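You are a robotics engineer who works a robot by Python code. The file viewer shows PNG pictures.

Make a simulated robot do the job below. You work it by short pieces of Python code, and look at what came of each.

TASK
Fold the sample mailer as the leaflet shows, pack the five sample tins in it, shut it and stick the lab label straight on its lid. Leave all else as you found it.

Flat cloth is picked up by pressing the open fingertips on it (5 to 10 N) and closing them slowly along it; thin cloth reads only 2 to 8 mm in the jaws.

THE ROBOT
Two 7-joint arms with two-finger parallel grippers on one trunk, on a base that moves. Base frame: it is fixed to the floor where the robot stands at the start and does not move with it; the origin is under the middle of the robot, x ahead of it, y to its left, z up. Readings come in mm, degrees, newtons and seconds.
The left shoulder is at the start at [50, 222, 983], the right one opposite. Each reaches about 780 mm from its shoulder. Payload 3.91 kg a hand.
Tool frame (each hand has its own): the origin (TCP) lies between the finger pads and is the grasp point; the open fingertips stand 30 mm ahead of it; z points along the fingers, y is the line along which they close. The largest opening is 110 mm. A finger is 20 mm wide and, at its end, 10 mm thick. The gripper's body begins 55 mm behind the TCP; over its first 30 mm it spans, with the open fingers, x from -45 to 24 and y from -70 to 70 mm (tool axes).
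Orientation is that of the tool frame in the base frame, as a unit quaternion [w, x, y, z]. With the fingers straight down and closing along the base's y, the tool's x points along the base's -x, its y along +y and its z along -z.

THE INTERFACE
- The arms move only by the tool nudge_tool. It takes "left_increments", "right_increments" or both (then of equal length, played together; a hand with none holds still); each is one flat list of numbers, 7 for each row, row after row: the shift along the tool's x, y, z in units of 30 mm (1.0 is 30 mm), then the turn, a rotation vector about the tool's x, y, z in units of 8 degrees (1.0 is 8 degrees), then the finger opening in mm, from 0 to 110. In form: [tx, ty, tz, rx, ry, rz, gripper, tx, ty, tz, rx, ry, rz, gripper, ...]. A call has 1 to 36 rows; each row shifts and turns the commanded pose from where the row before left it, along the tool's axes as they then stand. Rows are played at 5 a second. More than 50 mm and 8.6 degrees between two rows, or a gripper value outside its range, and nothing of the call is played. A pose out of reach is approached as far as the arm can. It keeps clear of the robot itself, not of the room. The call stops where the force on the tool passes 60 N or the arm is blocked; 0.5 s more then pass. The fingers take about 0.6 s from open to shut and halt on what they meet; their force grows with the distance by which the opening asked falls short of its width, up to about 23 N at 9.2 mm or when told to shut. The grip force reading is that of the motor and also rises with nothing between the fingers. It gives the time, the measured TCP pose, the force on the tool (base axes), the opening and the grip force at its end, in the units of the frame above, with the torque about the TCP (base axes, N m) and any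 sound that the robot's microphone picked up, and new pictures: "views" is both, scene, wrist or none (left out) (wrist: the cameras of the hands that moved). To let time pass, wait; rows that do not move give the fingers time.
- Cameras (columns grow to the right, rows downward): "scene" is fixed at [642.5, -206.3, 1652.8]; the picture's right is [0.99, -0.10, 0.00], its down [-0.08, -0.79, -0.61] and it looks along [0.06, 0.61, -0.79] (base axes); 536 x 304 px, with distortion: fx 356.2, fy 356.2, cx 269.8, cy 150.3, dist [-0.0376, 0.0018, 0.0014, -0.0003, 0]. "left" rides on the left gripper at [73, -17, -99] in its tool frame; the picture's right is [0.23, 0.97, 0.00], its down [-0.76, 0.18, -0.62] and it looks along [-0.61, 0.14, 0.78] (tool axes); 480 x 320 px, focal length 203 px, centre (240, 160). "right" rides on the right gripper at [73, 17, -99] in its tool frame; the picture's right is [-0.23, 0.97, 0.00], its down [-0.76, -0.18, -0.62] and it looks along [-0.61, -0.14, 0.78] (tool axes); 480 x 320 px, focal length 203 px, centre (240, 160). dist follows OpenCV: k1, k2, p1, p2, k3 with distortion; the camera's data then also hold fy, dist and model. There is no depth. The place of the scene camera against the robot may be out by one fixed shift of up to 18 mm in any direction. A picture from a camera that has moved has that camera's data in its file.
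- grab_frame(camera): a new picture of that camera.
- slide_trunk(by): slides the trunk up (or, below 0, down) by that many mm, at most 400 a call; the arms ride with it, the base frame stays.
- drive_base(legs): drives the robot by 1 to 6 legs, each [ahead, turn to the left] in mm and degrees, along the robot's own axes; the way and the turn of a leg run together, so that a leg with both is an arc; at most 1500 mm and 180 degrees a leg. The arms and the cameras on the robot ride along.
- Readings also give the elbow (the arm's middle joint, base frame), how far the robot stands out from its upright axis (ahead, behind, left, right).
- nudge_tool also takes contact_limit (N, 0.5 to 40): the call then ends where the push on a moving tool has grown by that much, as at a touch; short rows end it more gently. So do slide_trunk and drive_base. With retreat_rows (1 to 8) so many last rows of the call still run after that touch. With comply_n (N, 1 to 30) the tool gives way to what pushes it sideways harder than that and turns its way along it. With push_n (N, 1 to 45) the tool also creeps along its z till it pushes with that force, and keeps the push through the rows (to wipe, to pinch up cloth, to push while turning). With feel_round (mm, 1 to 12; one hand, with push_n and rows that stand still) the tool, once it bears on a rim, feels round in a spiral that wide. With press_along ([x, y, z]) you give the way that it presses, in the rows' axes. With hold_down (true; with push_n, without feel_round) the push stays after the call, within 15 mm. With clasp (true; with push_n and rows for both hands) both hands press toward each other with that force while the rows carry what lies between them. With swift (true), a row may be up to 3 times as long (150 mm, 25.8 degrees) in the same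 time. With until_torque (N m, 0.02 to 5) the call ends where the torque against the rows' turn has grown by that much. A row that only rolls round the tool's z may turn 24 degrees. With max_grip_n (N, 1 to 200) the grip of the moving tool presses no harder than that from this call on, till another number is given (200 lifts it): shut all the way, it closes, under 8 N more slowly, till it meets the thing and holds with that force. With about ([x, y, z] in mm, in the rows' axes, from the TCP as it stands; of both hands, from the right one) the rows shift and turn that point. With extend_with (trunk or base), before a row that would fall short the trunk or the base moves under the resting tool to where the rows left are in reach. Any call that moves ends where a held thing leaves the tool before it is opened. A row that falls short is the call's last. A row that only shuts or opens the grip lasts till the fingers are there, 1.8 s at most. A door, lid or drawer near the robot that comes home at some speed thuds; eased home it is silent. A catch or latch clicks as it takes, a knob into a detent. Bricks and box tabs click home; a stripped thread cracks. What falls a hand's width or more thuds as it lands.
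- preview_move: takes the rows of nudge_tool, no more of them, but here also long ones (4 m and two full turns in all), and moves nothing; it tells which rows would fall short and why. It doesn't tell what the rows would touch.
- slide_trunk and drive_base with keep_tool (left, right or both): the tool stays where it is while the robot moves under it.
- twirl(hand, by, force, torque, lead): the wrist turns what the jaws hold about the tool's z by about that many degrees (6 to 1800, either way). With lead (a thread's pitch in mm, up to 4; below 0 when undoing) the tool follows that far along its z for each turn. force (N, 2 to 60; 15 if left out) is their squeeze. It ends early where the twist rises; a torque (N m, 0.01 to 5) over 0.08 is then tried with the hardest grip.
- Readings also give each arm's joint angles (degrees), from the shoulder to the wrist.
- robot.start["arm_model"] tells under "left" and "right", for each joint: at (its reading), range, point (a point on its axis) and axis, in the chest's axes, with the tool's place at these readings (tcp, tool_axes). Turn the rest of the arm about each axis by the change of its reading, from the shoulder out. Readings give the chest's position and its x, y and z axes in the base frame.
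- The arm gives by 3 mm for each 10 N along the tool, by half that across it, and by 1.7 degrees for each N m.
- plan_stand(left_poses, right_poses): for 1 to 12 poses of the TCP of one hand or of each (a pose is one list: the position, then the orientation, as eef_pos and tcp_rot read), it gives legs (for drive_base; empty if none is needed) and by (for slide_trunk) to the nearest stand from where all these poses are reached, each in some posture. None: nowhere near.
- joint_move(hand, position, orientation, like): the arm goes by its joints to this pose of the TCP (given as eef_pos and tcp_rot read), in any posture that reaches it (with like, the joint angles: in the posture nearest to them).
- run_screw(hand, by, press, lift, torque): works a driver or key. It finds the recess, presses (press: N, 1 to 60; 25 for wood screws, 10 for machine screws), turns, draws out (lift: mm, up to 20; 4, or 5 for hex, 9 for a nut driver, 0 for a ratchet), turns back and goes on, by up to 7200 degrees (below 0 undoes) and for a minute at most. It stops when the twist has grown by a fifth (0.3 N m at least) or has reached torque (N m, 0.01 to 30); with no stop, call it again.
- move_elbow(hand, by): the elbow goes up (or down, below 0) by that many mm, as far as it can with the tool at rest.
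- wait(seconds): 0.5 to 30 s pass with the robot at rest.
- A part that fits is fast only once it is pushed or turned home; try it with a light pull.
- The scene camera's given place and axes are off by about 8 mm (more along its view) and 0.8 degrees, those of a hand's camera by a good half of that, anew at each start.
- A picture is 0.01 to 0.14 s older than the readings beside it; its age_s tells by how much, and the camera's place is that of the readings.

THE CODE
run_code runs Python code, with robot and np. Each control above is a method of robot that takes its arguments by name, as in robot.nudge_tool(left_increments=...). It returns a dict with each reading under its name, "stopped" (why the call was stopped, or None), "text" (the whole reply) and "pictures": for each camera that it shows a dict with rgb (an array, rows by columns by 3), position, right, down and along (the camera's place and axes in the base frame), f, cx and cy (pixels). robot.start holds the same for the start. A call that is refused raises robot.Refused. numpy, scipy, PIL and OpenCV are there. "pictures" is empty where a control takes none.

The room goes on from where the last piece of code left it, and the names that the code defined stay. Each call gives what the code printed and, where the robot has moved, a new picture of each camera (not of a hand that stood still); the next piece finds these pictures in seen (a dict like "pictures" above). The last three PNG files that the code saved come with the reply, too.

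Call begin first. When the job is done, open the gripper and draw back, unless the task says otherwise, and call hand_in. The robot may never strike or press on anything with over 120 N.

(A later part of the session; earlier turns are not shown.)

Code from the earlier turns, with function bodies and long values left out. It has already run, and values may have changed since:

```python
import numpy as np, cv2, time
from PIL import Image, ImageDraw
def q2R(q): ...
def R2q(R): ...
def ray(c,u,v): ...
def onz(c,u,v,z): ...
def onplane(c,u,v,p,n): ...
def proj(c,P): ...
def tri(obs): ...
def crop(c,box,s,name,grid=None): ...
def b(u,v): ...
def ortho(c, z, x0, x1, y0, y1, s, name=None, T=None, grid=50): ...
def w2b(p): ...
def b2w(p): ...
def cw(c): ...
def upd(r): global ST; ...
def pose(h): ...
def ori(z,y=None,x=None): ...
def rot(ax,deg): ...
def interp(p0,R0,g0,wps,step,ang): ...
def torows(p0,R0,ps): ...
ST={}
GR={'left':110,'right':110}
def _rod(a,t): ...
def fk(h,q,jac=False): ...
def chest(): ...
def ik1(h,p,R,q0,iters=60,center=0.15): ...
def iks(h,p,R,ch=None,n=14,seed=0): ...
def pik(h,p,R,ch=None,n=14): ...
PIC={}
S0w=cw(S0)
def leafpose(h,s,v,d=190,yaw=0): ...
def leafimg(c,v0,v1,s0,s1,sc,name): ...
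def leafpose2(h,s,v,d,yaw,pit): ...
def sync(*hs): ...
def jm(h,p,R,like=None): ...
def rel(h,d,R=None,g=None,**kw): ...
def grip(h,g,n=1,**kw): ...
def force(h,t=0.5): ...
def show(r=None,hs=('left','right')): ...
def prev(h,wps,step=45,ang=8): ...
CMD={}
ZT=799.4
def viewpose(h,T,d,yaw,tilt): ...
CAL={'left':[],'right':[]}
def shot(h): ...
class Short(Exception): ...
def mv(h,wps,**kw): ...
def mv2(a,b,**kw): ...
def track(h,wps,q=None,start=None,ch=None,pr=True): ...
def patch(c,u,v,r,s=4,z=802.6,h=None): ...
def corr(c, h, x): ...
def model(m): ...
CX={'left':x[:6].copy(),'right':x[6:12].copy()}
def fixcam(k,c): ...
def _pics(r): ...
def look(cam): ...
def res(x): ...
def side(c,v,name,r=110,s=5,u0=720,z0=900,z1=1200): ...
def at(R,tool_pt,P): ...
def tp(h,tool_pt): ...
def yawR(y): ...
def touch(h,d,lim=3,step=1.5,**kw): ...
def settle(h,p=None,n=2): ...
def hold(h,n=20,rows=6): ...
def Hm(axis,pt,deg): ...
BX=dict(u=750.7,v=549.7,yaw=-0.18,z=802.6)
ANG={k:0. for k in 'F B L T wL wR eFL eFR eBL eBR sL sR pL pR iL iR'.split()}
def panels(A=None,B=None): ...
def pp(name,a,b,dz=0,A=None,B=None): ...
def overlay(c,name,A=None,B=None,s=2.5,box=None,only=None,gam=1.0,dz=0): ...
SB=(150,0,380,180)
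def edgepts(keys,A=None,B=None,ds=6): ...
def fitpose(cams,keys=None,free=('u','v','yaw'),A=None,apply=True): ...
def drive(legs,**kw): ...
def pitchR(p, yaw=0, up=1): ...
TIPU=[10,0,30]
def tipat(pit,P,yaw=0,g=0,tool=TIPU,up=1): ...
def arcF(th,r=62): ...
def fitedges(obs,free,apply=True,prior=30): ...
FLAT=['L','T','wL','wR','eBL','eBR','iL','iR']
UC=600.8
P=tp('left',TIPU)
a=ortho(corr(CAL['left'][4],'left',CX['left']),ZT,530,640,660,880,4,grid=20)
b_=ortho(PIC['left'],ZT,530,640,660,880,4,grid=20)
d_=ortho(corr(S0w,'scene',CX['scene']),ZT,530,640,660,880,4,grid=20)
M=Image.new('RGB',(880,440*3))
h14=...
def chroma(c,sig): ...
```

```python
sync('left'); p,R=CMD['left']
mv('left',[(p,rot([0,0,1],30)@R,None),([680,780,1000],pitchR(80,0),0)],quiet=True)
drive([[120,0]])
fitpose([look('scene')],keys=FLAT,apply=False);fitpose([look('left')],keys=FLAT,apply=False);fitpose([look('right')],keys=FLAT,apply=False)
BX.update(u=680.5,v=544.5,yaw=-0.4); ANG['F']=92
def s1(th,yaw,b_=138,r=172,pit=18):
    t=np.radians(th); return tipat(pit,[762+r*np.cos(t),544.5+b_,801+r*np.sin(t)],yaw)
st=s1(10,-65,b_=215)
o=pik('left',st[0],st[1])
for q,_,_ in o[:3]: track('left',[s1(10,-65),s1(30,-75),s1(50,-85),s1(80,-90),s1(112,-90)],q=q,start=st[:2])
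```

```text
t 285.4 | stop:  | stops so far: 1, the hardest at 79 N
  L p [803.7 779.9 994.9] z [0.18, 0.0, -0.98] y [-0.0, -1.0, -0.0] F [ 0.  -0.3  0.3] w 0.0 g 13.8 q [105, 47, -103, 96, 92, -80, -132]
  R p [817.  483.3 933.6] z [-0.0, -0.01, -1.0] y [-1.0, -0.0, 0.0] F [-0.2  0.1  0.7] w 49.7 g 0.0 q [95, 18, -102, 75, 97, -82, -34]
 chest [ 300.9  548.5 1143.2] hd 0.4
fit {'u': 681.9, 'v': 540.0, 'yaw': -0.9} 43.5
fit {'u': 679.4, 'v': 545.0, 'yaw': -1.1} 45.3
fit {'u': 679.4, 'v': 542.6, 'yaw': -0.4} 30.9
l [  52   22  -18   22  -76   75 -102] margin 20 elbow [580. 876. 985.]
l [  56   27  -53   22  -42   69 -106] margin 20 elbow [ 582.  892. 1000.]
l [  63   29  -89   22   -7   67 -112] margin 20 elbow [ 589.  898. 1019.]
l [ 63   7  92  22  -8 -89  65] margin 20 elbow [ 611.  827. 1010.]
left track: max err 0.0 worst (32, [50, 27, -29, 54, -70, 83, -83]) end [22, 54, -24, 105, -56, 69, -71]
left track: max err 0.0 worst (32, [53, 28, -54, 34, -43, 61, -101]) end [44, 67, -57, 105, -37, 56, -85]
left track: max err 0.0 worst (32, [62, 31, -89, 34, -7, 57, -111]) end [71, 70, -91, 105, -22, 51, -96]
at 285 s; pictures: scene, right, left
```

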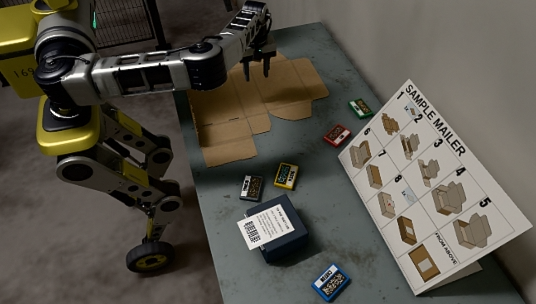

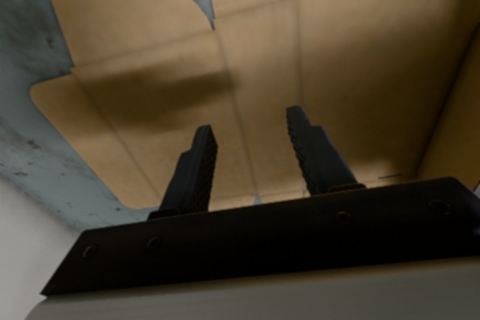

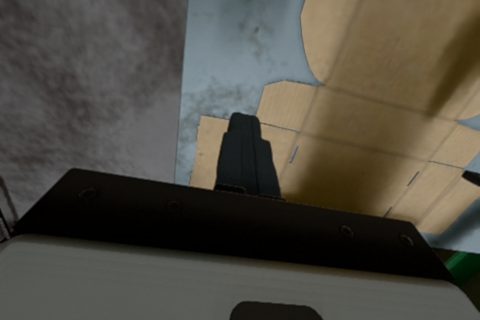

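```python
BX.update(u=679.7,v=544,yaw=-0.6)
def s1(th,yaw,b_=138,r=172,pit=25):
    t=np.radians(th); return tipat(pit,[761.5+r*np.cos(t),544+b_,801+r*np.sin(t)],yaw)
st=s1(12,-65,b_=215)
jm('left',st[0]+[-30,20,110],st[1],[70,33,-89,40,-7,60,-112])
mv('left',[st])
mv('right',[([700,500,940],yawR(90),36),([599,510,930],yawR(90),36)])
overlay(look('right'),'a.png');
```

```text
t 289.2 | stop:  | stops so far: 1, the hardest at 79 N
  L p [887.6 807.  949.7] z [0.39, -0.82, -0.42] y [-0.91, -0.42, -0.01] F [0.4 0.5 0.2] w 0.0 g 13.7 q [75, 54, -88, 66, -26, 52, -86]
t 290.4 | stop:  | stops so far: 1, the hardest at 79 N
  L p [915.6 786.3 839.3] z [0.38, -0.82, -0.42] y [-0.91, -0.42, -0.0] F [-0.7  0.5  0.3] w 0.0 g 13.5 q [64, 38, -84, 41, -23, 57, -100]
t 292.3 | stop:  | stops so far: 1, the hardest at 79 N
  R p [596.2 508.6 927.9] z [0.0, 0.0, -1.0] y [-1.0, 0.0, 0.0] F [-0.3 -0.3 -0.3] w 35.5 g 0.1 q [100, 23, -102, 125, 93, -79, 11]
at 292 s; pictures: scene, right, left, a.png
```

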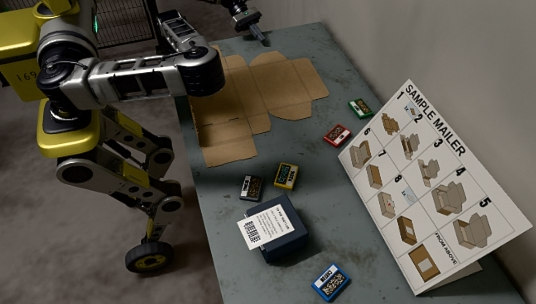

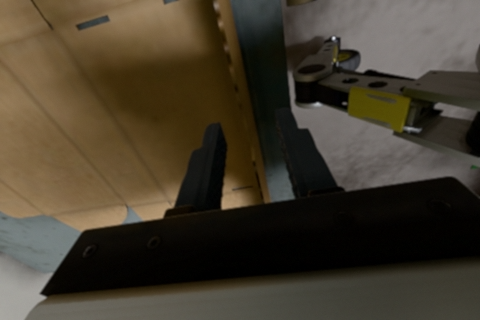

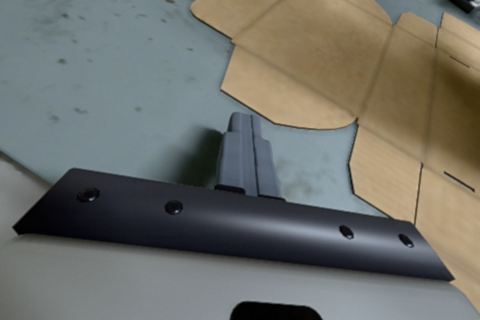

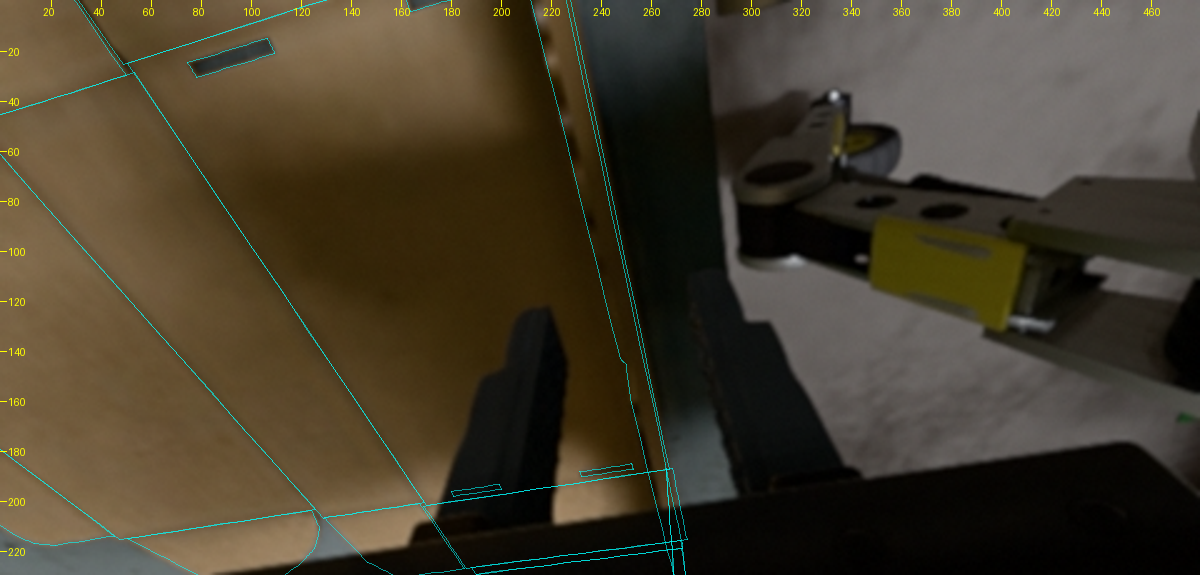

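```python
mv('right',[([599.5,510,865],None,36)],step=15)
grip('right',0,n=2)
p0,R0=CMD['right']; piv=np.array([598,510,801.])
def lean(a,h,p0=p0,R0=R0,piv=piv):
    Q=rot([0,1,0],-a) if a else np.eye(3); return (piv+Q@(p0-piv)+[0,0,h],Q@R0,0)
mv('right',[lean(6,15),lean(15,55)],step=8,ang=2,tail=2)
print(ST['right_wrist_torque'])
```

```text
t 293.7 | stop:  | stops so far: 1, the hardest at 79 N
  R p [599.  510.5 863.5] z [-0.0, -0.0, -1.0] y [-1.0, 0.0, 0.0] F [-0.4  0.8  0.4] w 35.5 g 0.1 q [92, 21, -109, 122, 82, -74, 12]
t 294.4 | stop:  | stops so far: 1, the hardest at 79 N
  R p [598.9 510.6 863.4] z [-0.0, -0.0, -1.0] y [-1.0, 0.0, 0.0] F [ 0.6  0.1 -0.7] w 2.3 g 23.2 q [92, 21, -109, 122, 82, -74, 12]
t 296.5 | stop:  | stops so far: 1, the hardest at 79 N
  R p [582.7 507.8 916.4] z [0.26, 0.0, -0.97] y [-0.97, -0.0, -0.26] F [-0.9  0.7 -0.9] w 2.3 g 23.4 q [100, 18, -107, 136, 74, -81, 29]
[-0.04, 0.0, -0.02]
at 297 s; pictures: scene, right
```

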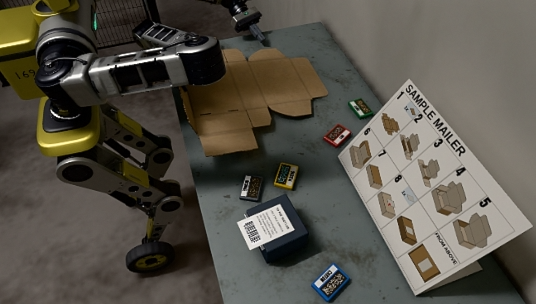

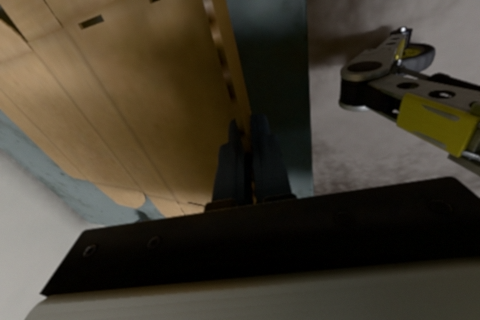

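```python
cl=look('left');cs=look('scene')
crop(cl,(120,0,480,220),3.4,'a.png',20); crop(cs,(170,20,350,170),6,'b.png',10);
```

```text
at 297 s; pictures: a.png, b.png
```

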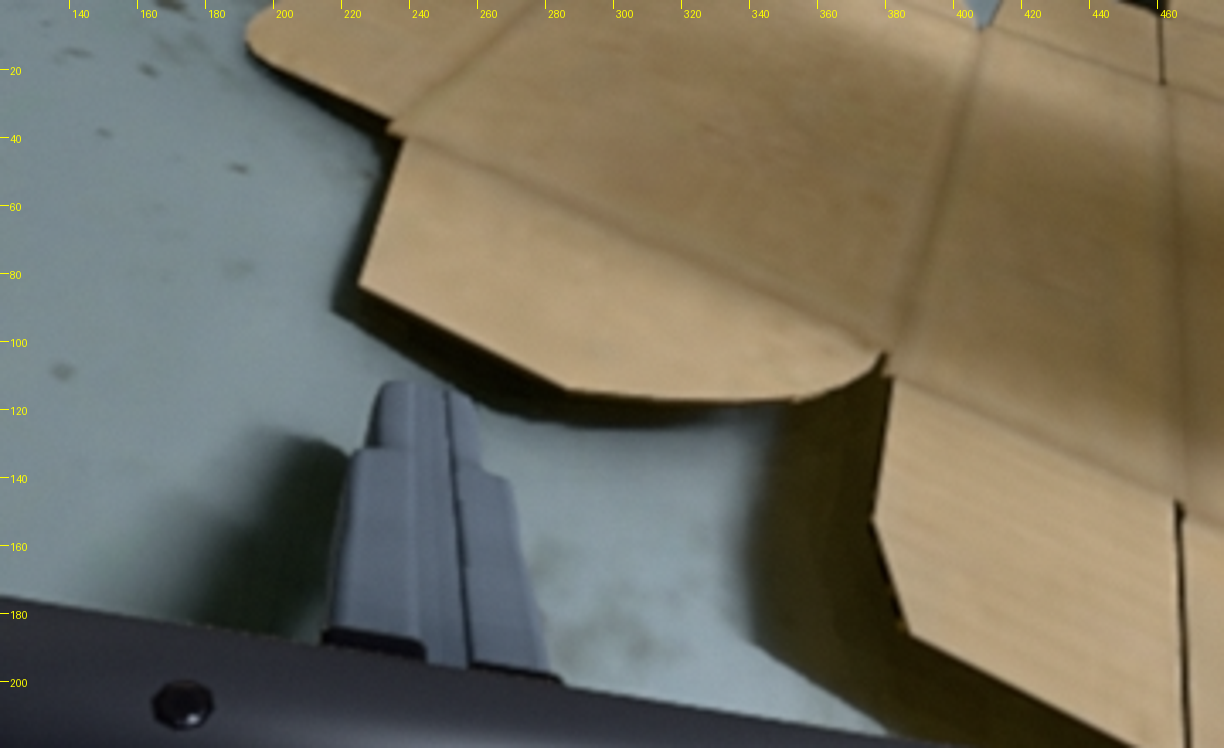

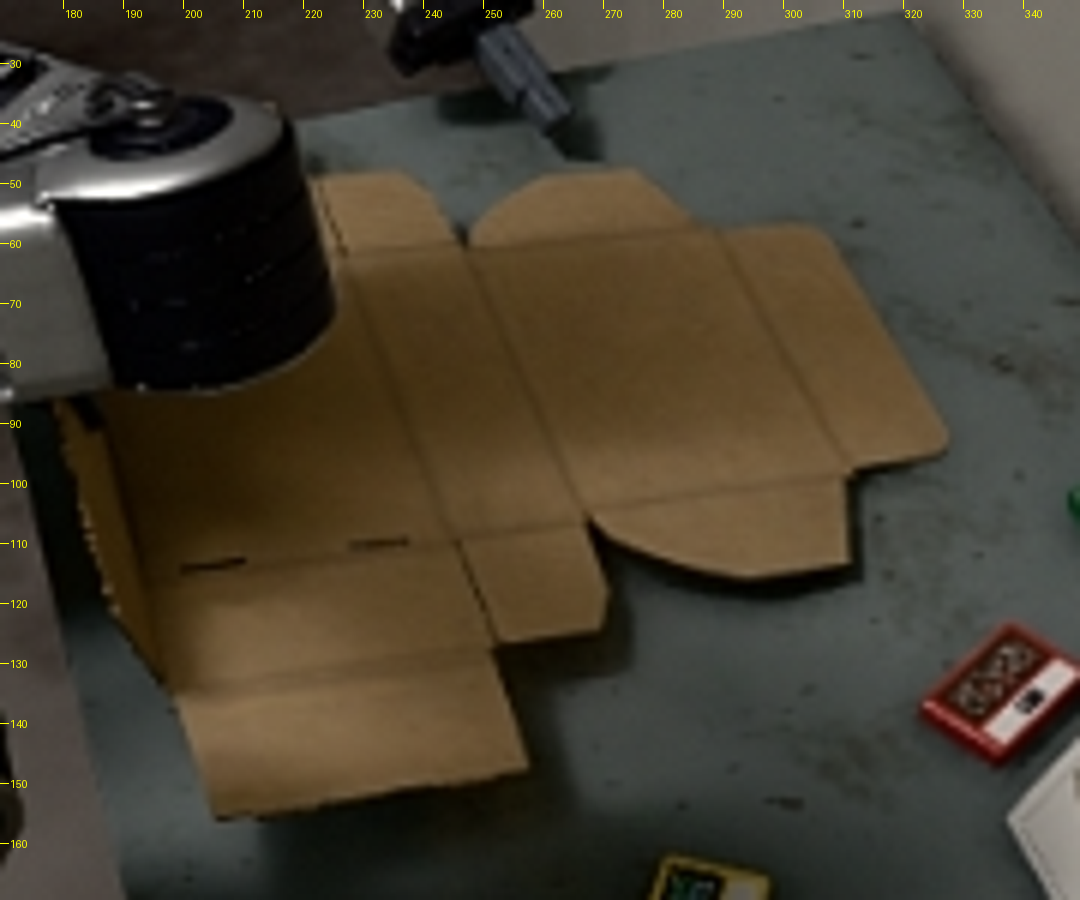

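```python
def px(box,s): return lambda x,y:(box[0]+x/s-.5,box[1]+y/s-.5)
a=px((120,0),3.4);b_=px((170,20),6)
print(tri([(cl,*a(358,287)),(cs,*b_(635,170))]),tri([(cl,*a(568,388)),(cs,*b_(548,175))]),tri([(cl,*a(875,520)),(cs,*b_(402,175))]))
mv('right',[lean(19,85)],step=8,ang=2,tail=2)
cl=look('left');cs=look('scene')
crop(cl,(120,0,480,220),3.4,'a.png',20); crop(cs,(170,20,350,170),6,'b.png',10);
```

```text
(array([964.5, 723.1, 811.6]), [0.3, 0.3]) (array([905.7, 723.5, 820. ]), [0.7, 0.7]) (array([823.6, 725.8, 834.2]), [10.0, 10.0])
t 297.8 | stop:  | stops so far: 1, the hardest at 79 N
  R p [577.9 506.7 947.3] z [0.33, 0.0, -0.95] y [-0.95, 0.01, -0.33] F [-0.1  1.   0.1] w 2.3 g 23.3 q [104, 18, -103, 139, 76, -84, 33]
at 298 s; pictures: scene, right, a.png, b.png
```

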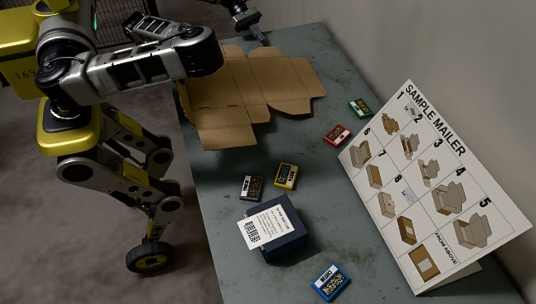

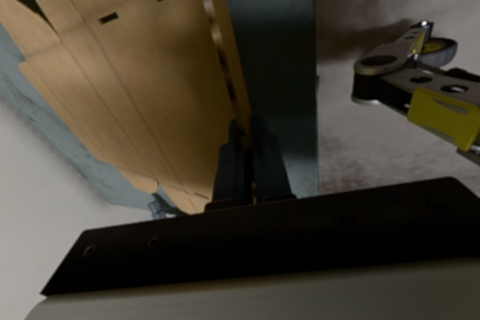

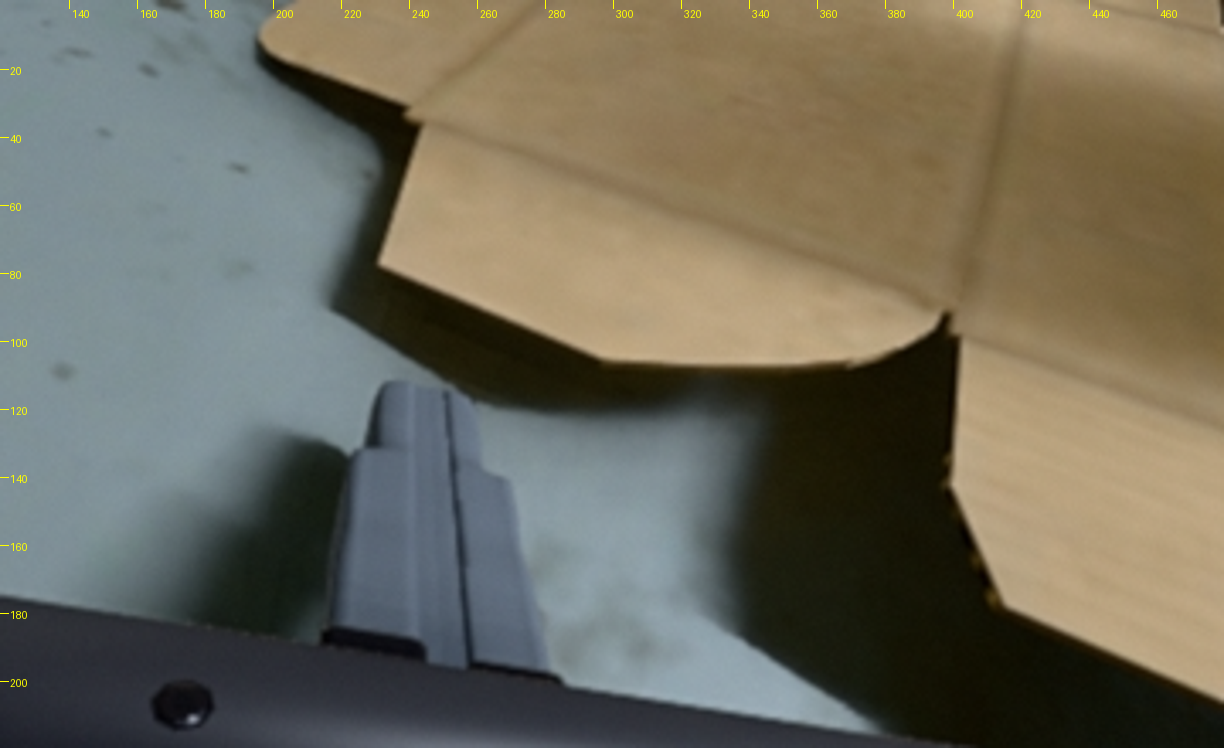

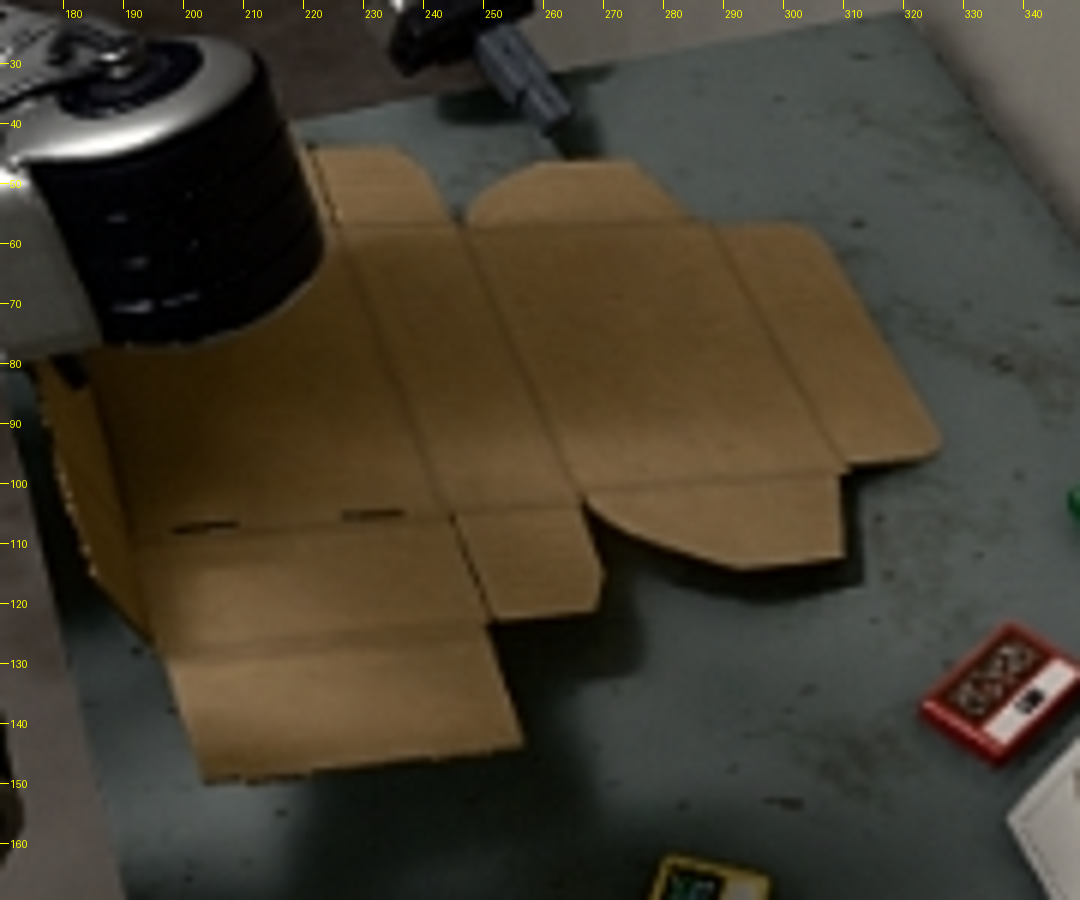

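```python
p1,R1,_=lean(16,85)
Q=rot([1,0,0],9); g=p1+R1@[0,0,20]
tgt=(g+Q@(p1-g)+[6,8,4],Q@R1,0)
track('right',[tgt])
mv('right',[tgt],step=6,ang=1.5,tail=2)
cl=look('left');cs=look('scene')
crop(cl,(120,0,480,220),3.4,'a.png',20); crop(cs,(170,20,350,170),6,'b.png',10);
```

```text
right track: max err 0.0 worst (5, [102, 25, -101, 139, 74, -77, 28]) end [102, 25, -101, 139, 74, -77, 28]
t 299.7 | stop:  | stops so far: 1, the hardest at 79 N
  R p [587.3 513.9 950.2] z [0.28, 0.15, -0.95] y [-0.96, 0.04, -0.28] F [ 0.7  0.8 -0.8] w 2.3 g 22.3 q [102, 26, -101, 140, 73, -77, 28]
at 300 s; pictures: scene, right, a.png, b.png
```

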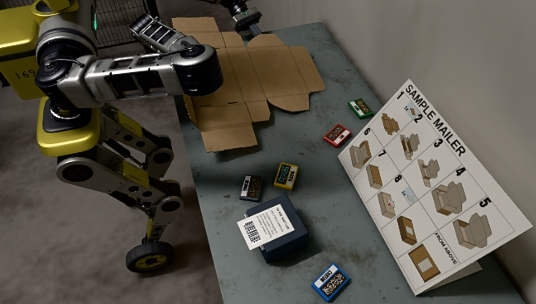

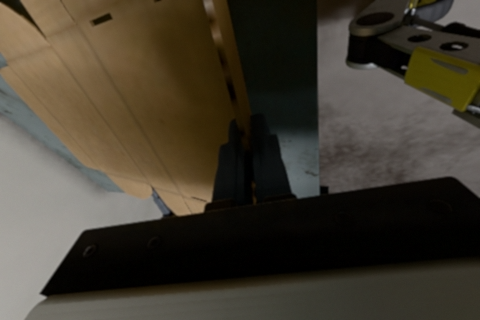

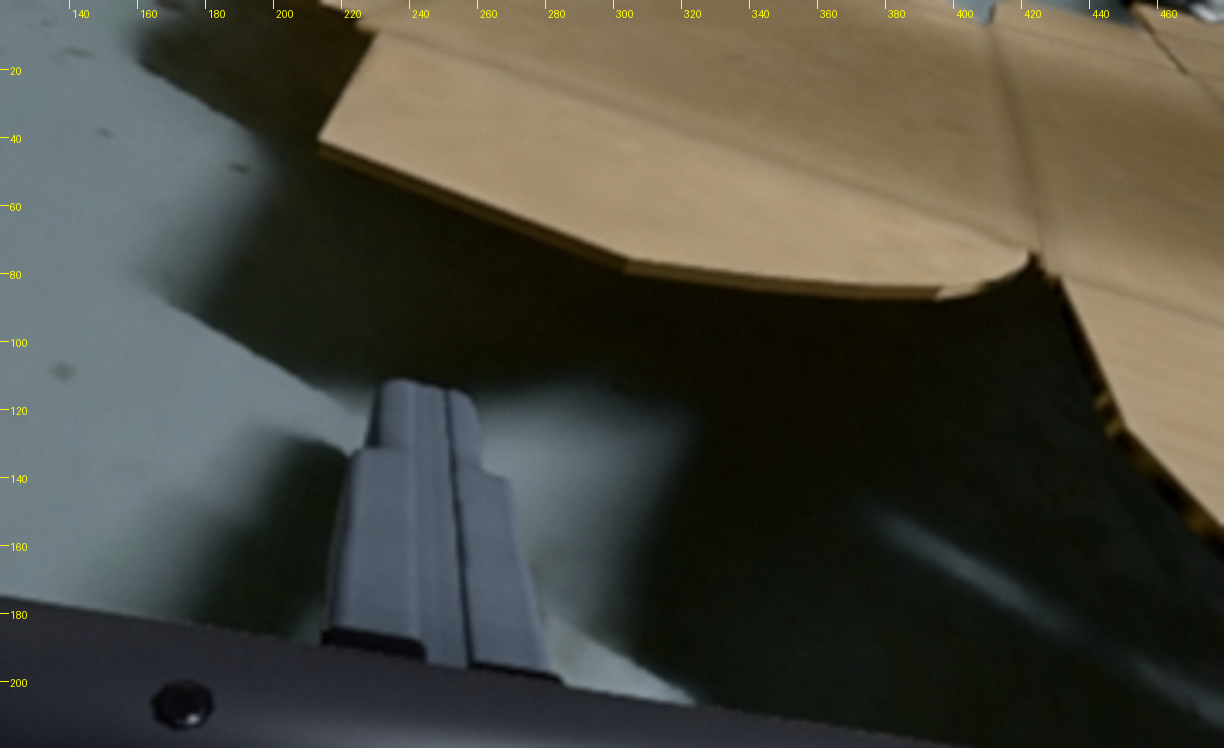

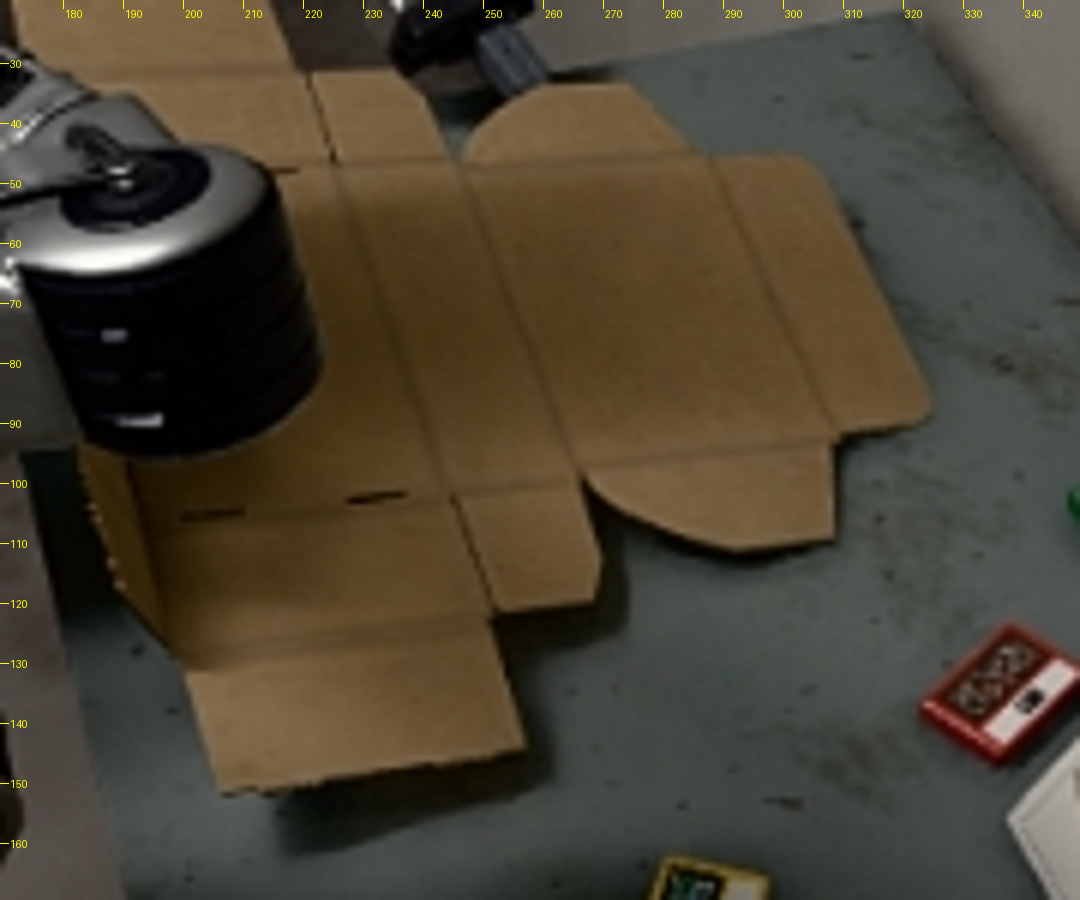

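```python
A1=tri([(cl,*a(319,141)),(cs,*b_(630,84))]);A2=tri([(cl,*a(627,259)),(cs,*b_(548,85))]);print(A1,A2)
tz=min(A1[0][2],A2[0][2]); print(tz)
if tz>855:
    mv('left',[tipat(25,[935,765,834],-72),tipat(25,[938,692,834],-72)],step=12)
```

```text
(array([967. , 744.4, 860.7]), [0.2, 0.2]) (array([910.5, 743.1, 871.2]), [2.5, 2.5])
860.6615739863977
t 300.7 | stop:  | left hand out of reach, approached as far as the arm can: row 1 (row 1: the arm is stretched; short by 4.0 mm and 2.0 degrees) / stops so far: 1, the hardest at 79 N
  L p [921.9 793.1 839.4] z [0.31, -0.85, -0.43] y [-0.94, -0.34, -0.0] F [-0.6  0.5 -0.3] w 0.0 g 13.5 q [66, 22, -79, 9, -26, 77, -108]
Traceback (most recent call last):
  File "code58", line 5, in <module>
    mv('left',[tipat(25,[935,765,834],-72),tipat(25,[938,692,834],-72)],step=12)
    ~~^^^^^^^^^^^^^^^^^^^^^^^^^^^^^^^^^^^^^^^^^^^^^^^^^^^^^^^^^^^^^^^^^^^^^^^^^^
Short: left
at 301 s; pictures: scene, left
```

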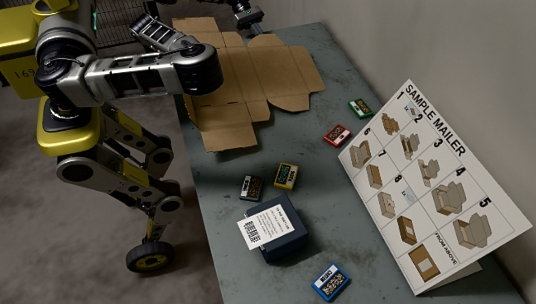

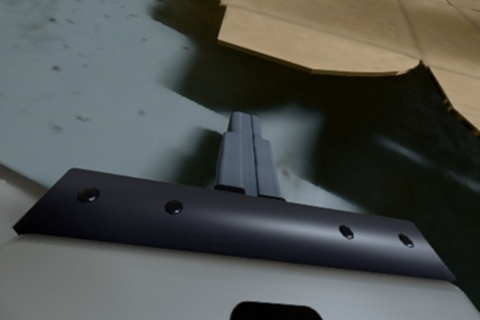

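```python
sync('left')
w=[tipat(25,[920,762,835],-62),tipat(25,[925,730,834],-62),tipat(25,[930,698,834],-62)]
track('left',w)
mv('left',w,step=12)
```

```text
left track: max err 0.0 worst (47, [60, 42, -79, 49, -26, 50, -97]) end [61, 37, -81, 53, -29, 42, -93]
t 303.0 | stop:  | stops so far: 1, the hardest at 79 N
  L p [915.5 725.3 835.5] z [0.43, -0.8, -0.42] y [-0.88, -0.47, 0.0] F [-0.5  0.3  0.2] w 0.0 g 13.9 q [62, 37, -82, 52, -27, 42, -95]
at 303 s; pictures: scene, left
```

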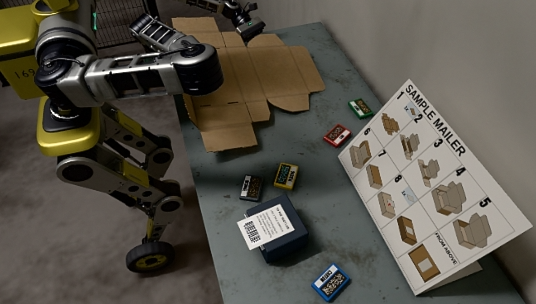

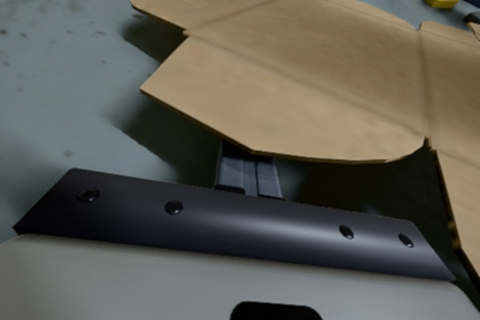

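```python
dn=(p0+[0,14,0.5],R0,0)
l8=lean(8,25)
mv('right',[(l8[0]+[0,14,0],l8[1],0),dn],step=8,ang=2,tail=1)
grip('right',36,n=2,quiet=True)
rel('right',[0,0,70],quiet=True)
RH=pitchR(72,0,-1)
TIPC=[0,0,30]
w=[(at(RH,TIPC,[660,556,905]),RH,100)]
track('right',w+[(at(RH,TIPC,[660,556,803]),RH,100)])
mv('right',w)
BX['v']=558
overlay(look('right'),'a.png',A={'B':15});overlay(look('scene'),'b.png',box=SB,s=5,A={'B':15});
```

```text
t 306.4 | stop:  | stops so far: 1, the hardest at 79 N
  R p [599.4 522.  865. ] z [0.0, 0.0, -1.0] y [-1.0, 0.0, -0.0] F [ 0.9 -0.4  0.4] w 2.3 g 22.9 q [91, 19, -108, 121, 82, -75, 13]
right track: max err 0.0 worst (21, [101, 20, -101, 123, 87, -76, 47]) end [89, 10, -113, 114, 61, -76, 112]
t 311.4 | stop:  | stops so far: 1, the hardest at 79 N
  R p [650.4 554.2 935. ] z [0.31, 0.0, -0.95] y [0.0, 1.0, 0.0] F [-0.6 -0.3 -0.3] w 99.9 g 0.1 q [98, 14, -101, 120, 75, -83, 108]
at 311 s; pictures: scene, right, a.png, b.png
```

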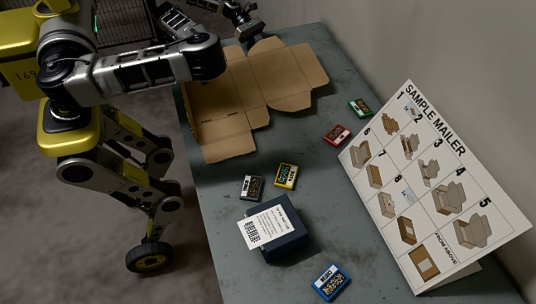

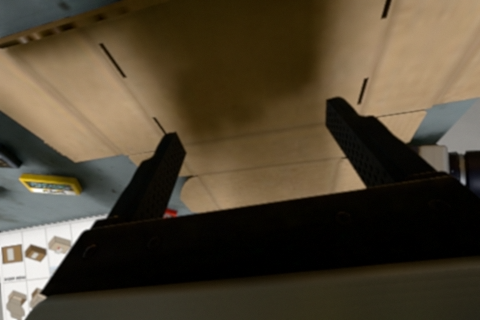

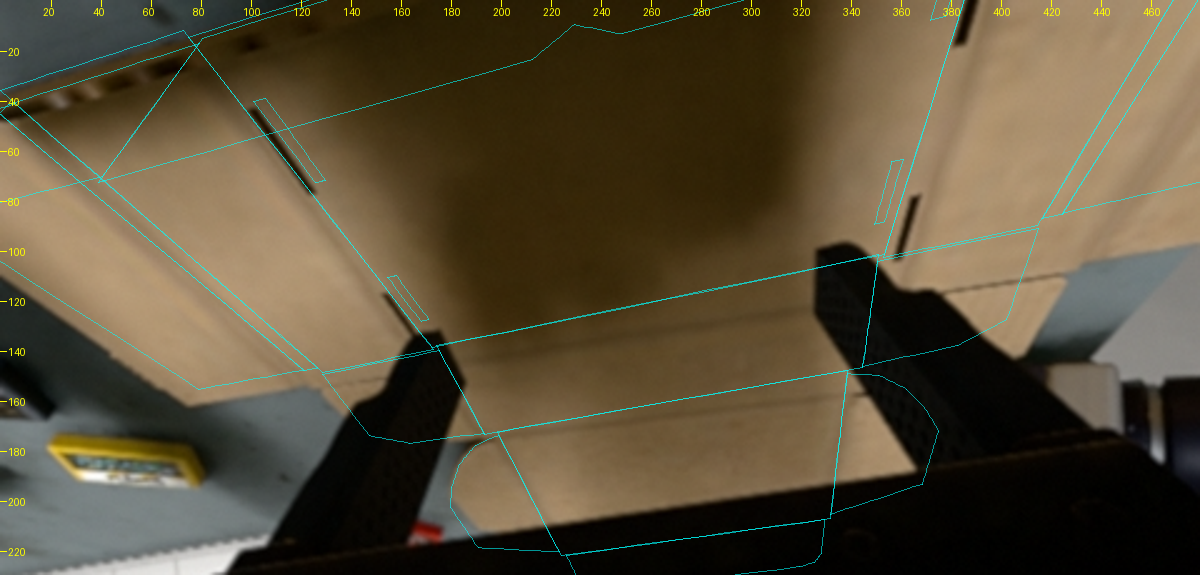

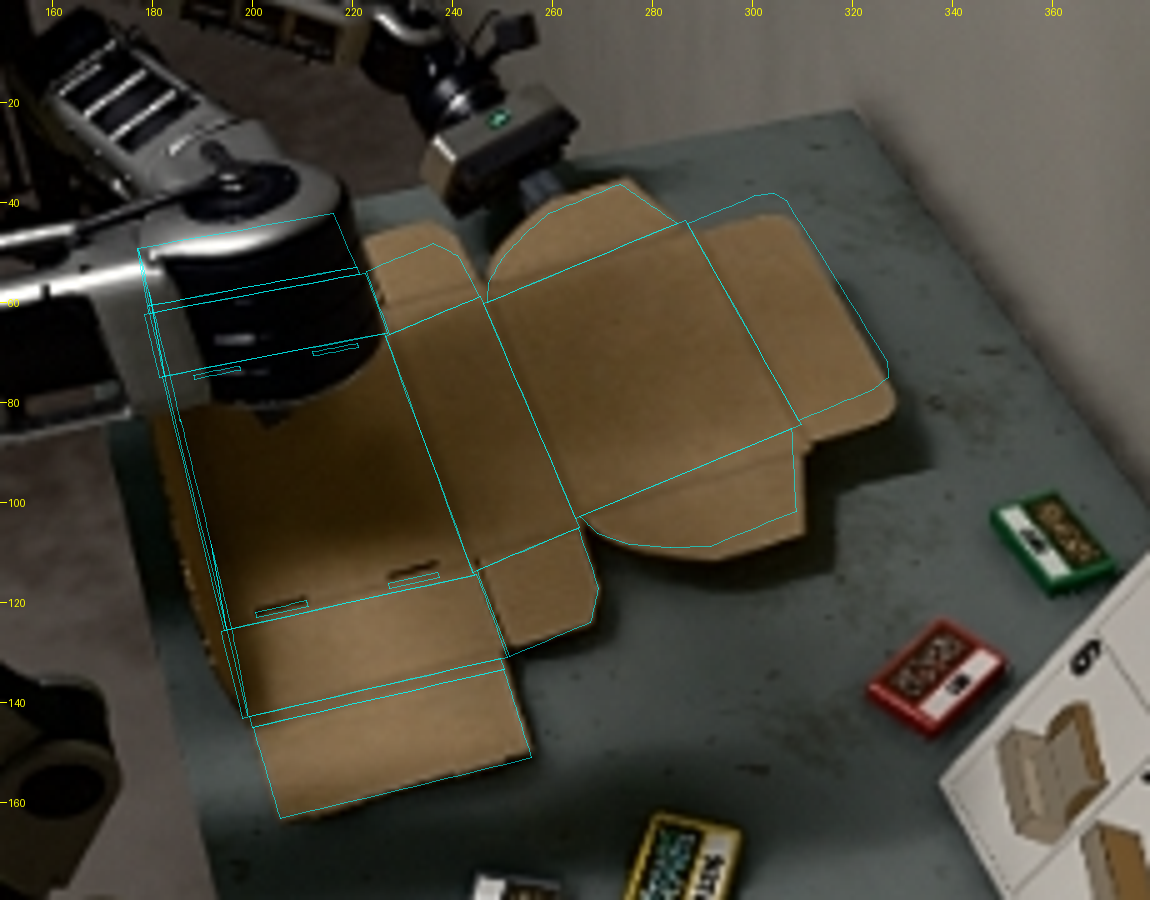

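```python
h15=r'''
def hold(h,n=18,rows=6,d=(0,0,-1)):
    R=pose(h)[1]
    r=upd(robot.nudge_tool(**{h+'_increments':[0,0,0,0,0,0,GR[h]]*rows},push_n=n,hold_down=True,press_along=[float(x) for x in R.T@np.array(d,float)])); sync(h); show(r,(h,)); return r
'''
exec(h15); open('h.py','a').write(h15)
mv('right',[(at(RH,TIPC,[660,556,835]),RH,100)],step=15,quiet=True)
mv('right',[(at(RH,TIPC,[660,556,812]),RH,100)],step=5)
touch('right',[0,0,-12],5,step=1.2)
hold('right',18)
print(tp('right',TIPC))
overlay(look('right'),'a.png',A={'B':15});overlay(look('scene'),'b.png',box=SB,s=5,A={'B':15});overlay(look('left'),'c.png',A={'B':15});
```

```text
t 314.2 | stop:  | stops so far: 1, the hardest at 79 N
  R p [651.  555.2 841.2] z [0.32, -0.0, -0.95] y [0.0, 1.0, -0.0] F [ 1.3 -0.2  1.7] w 99.9 g 0.0 q [89, 11, -111, 115, 61, -77, 111]
t 316.2 | stop: stopped in row 7 (right hand): the force on the tool changed by as much as was asked; the commanded pose now l | stops so far: 1, the hardest at 79 N
  R p [651.2 554.9 839.8] z [0.32, -0.0, -0.95] y [0.0, 1.0, -0.0] F [1.7 0.4 2.4] w 99.8 g 0.1 q [88, 11, -111, 115, 61, -77, 111]
t 317.5 | stop:  | stops so far: 1, the hardest at 79 N
  R p [649.9 554.5 834.4] z [0.32, 0.0, -0.95] y [-0.0, 1.0, 0.0] F [ 1.2 -1.7 20.2] w 99.8 g 0.0 q [88, 11, -112, 115, 60, -77, 112]
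[659.5 554.5 806. ]
at 318 s; pictures: scene, right, a.png, b.png, c.png
```

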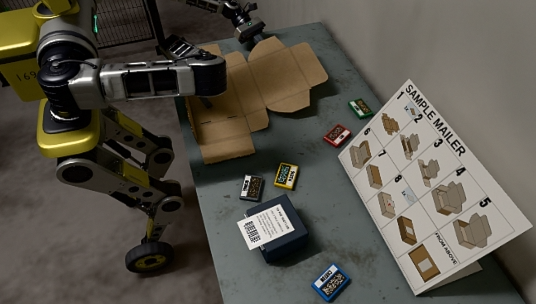

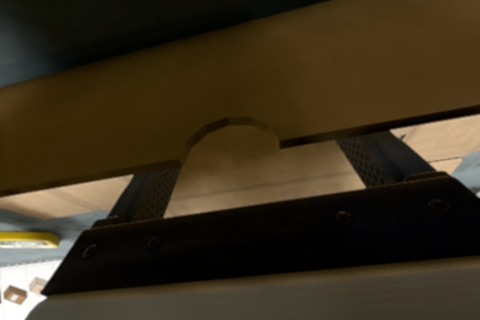

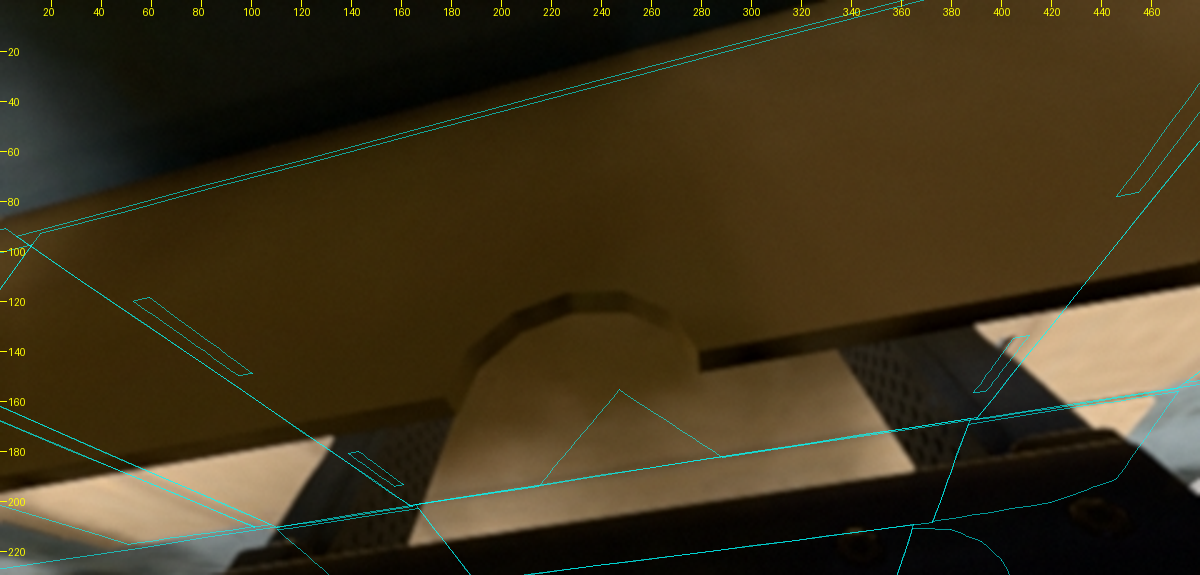

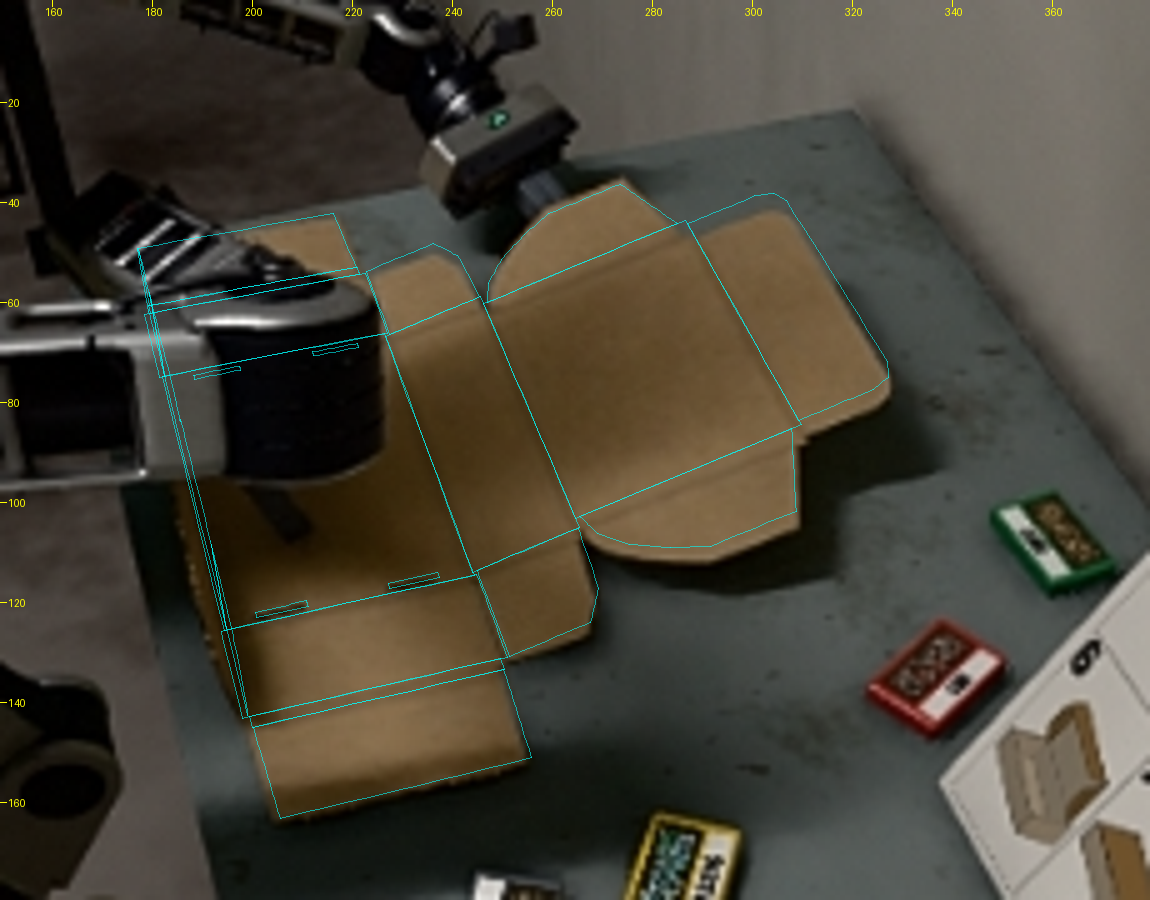

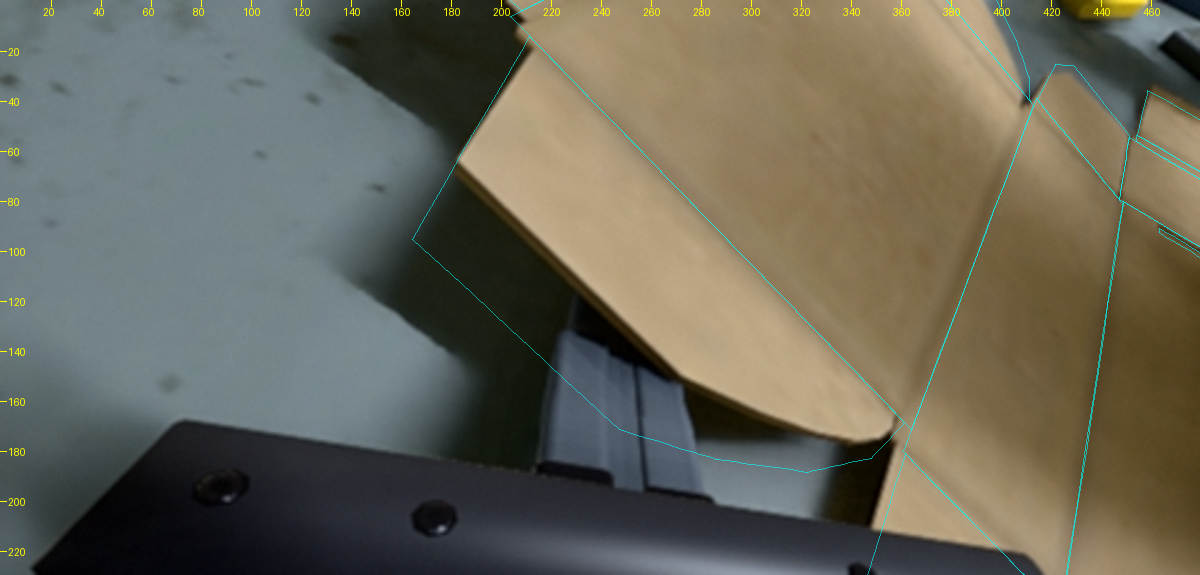

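```python
BX.update(u=680,v=552,yaw=-0.3); ANG['F']=82
def s1(th,yaw,b_=130,r=172,pit=25):
    t=np.radians(th); return tipat(pit,[762+r*np.cos(t),552+b_,801+r*np.sin(t)],yaw)
w1=[s1(18,-68,138,pit=22),s1(28,-78,132,pit=16),s1(42,-87,130,pit=10),s1(60,-90,130,pit=5)]
w2=[s1(75,-90,pit=3),s1(90,-90,pit=3),s1(106,-90,pit=3)]
track('left',w1+w2)
mv('left',w1,step=8,ang=3); show(None,('right',))
overlay(look('scene'),'b.png',box=SB,s=5,A={'B':52,'L':18});overlay(look('left'),'c.png',A={'B':52,'L':18});
```

```text
left track: max err 0.0 worst (29, [67, 28, -76, 31, -22, 82, -105]) end [50, 64, -70, 96, -14, 59, -104]
t 321.8 | stop:  | stops so far: 1, the hardest at 79 N
  L p [847.3 715.1 938.7] z [0.0, -1.0, -0.08] y [-1.0, -0.0, -0.0] F [ 1.1  2.6 -2.7] w 0.0 g 13.7 q [62, 39, -72, 53, -19, 77, -102]
  R p [650.3 554.1 834.4] z [0.32, -0.0, -0.95] y [0.01, 1.0, -0.0] F [ 1.9 -2.9 18.9] w 99.8 g 0.1 q [88, 11, -112, 115, 60, -77, 112]
at 322 s; pictures: scene, left, b.png, c.png
```

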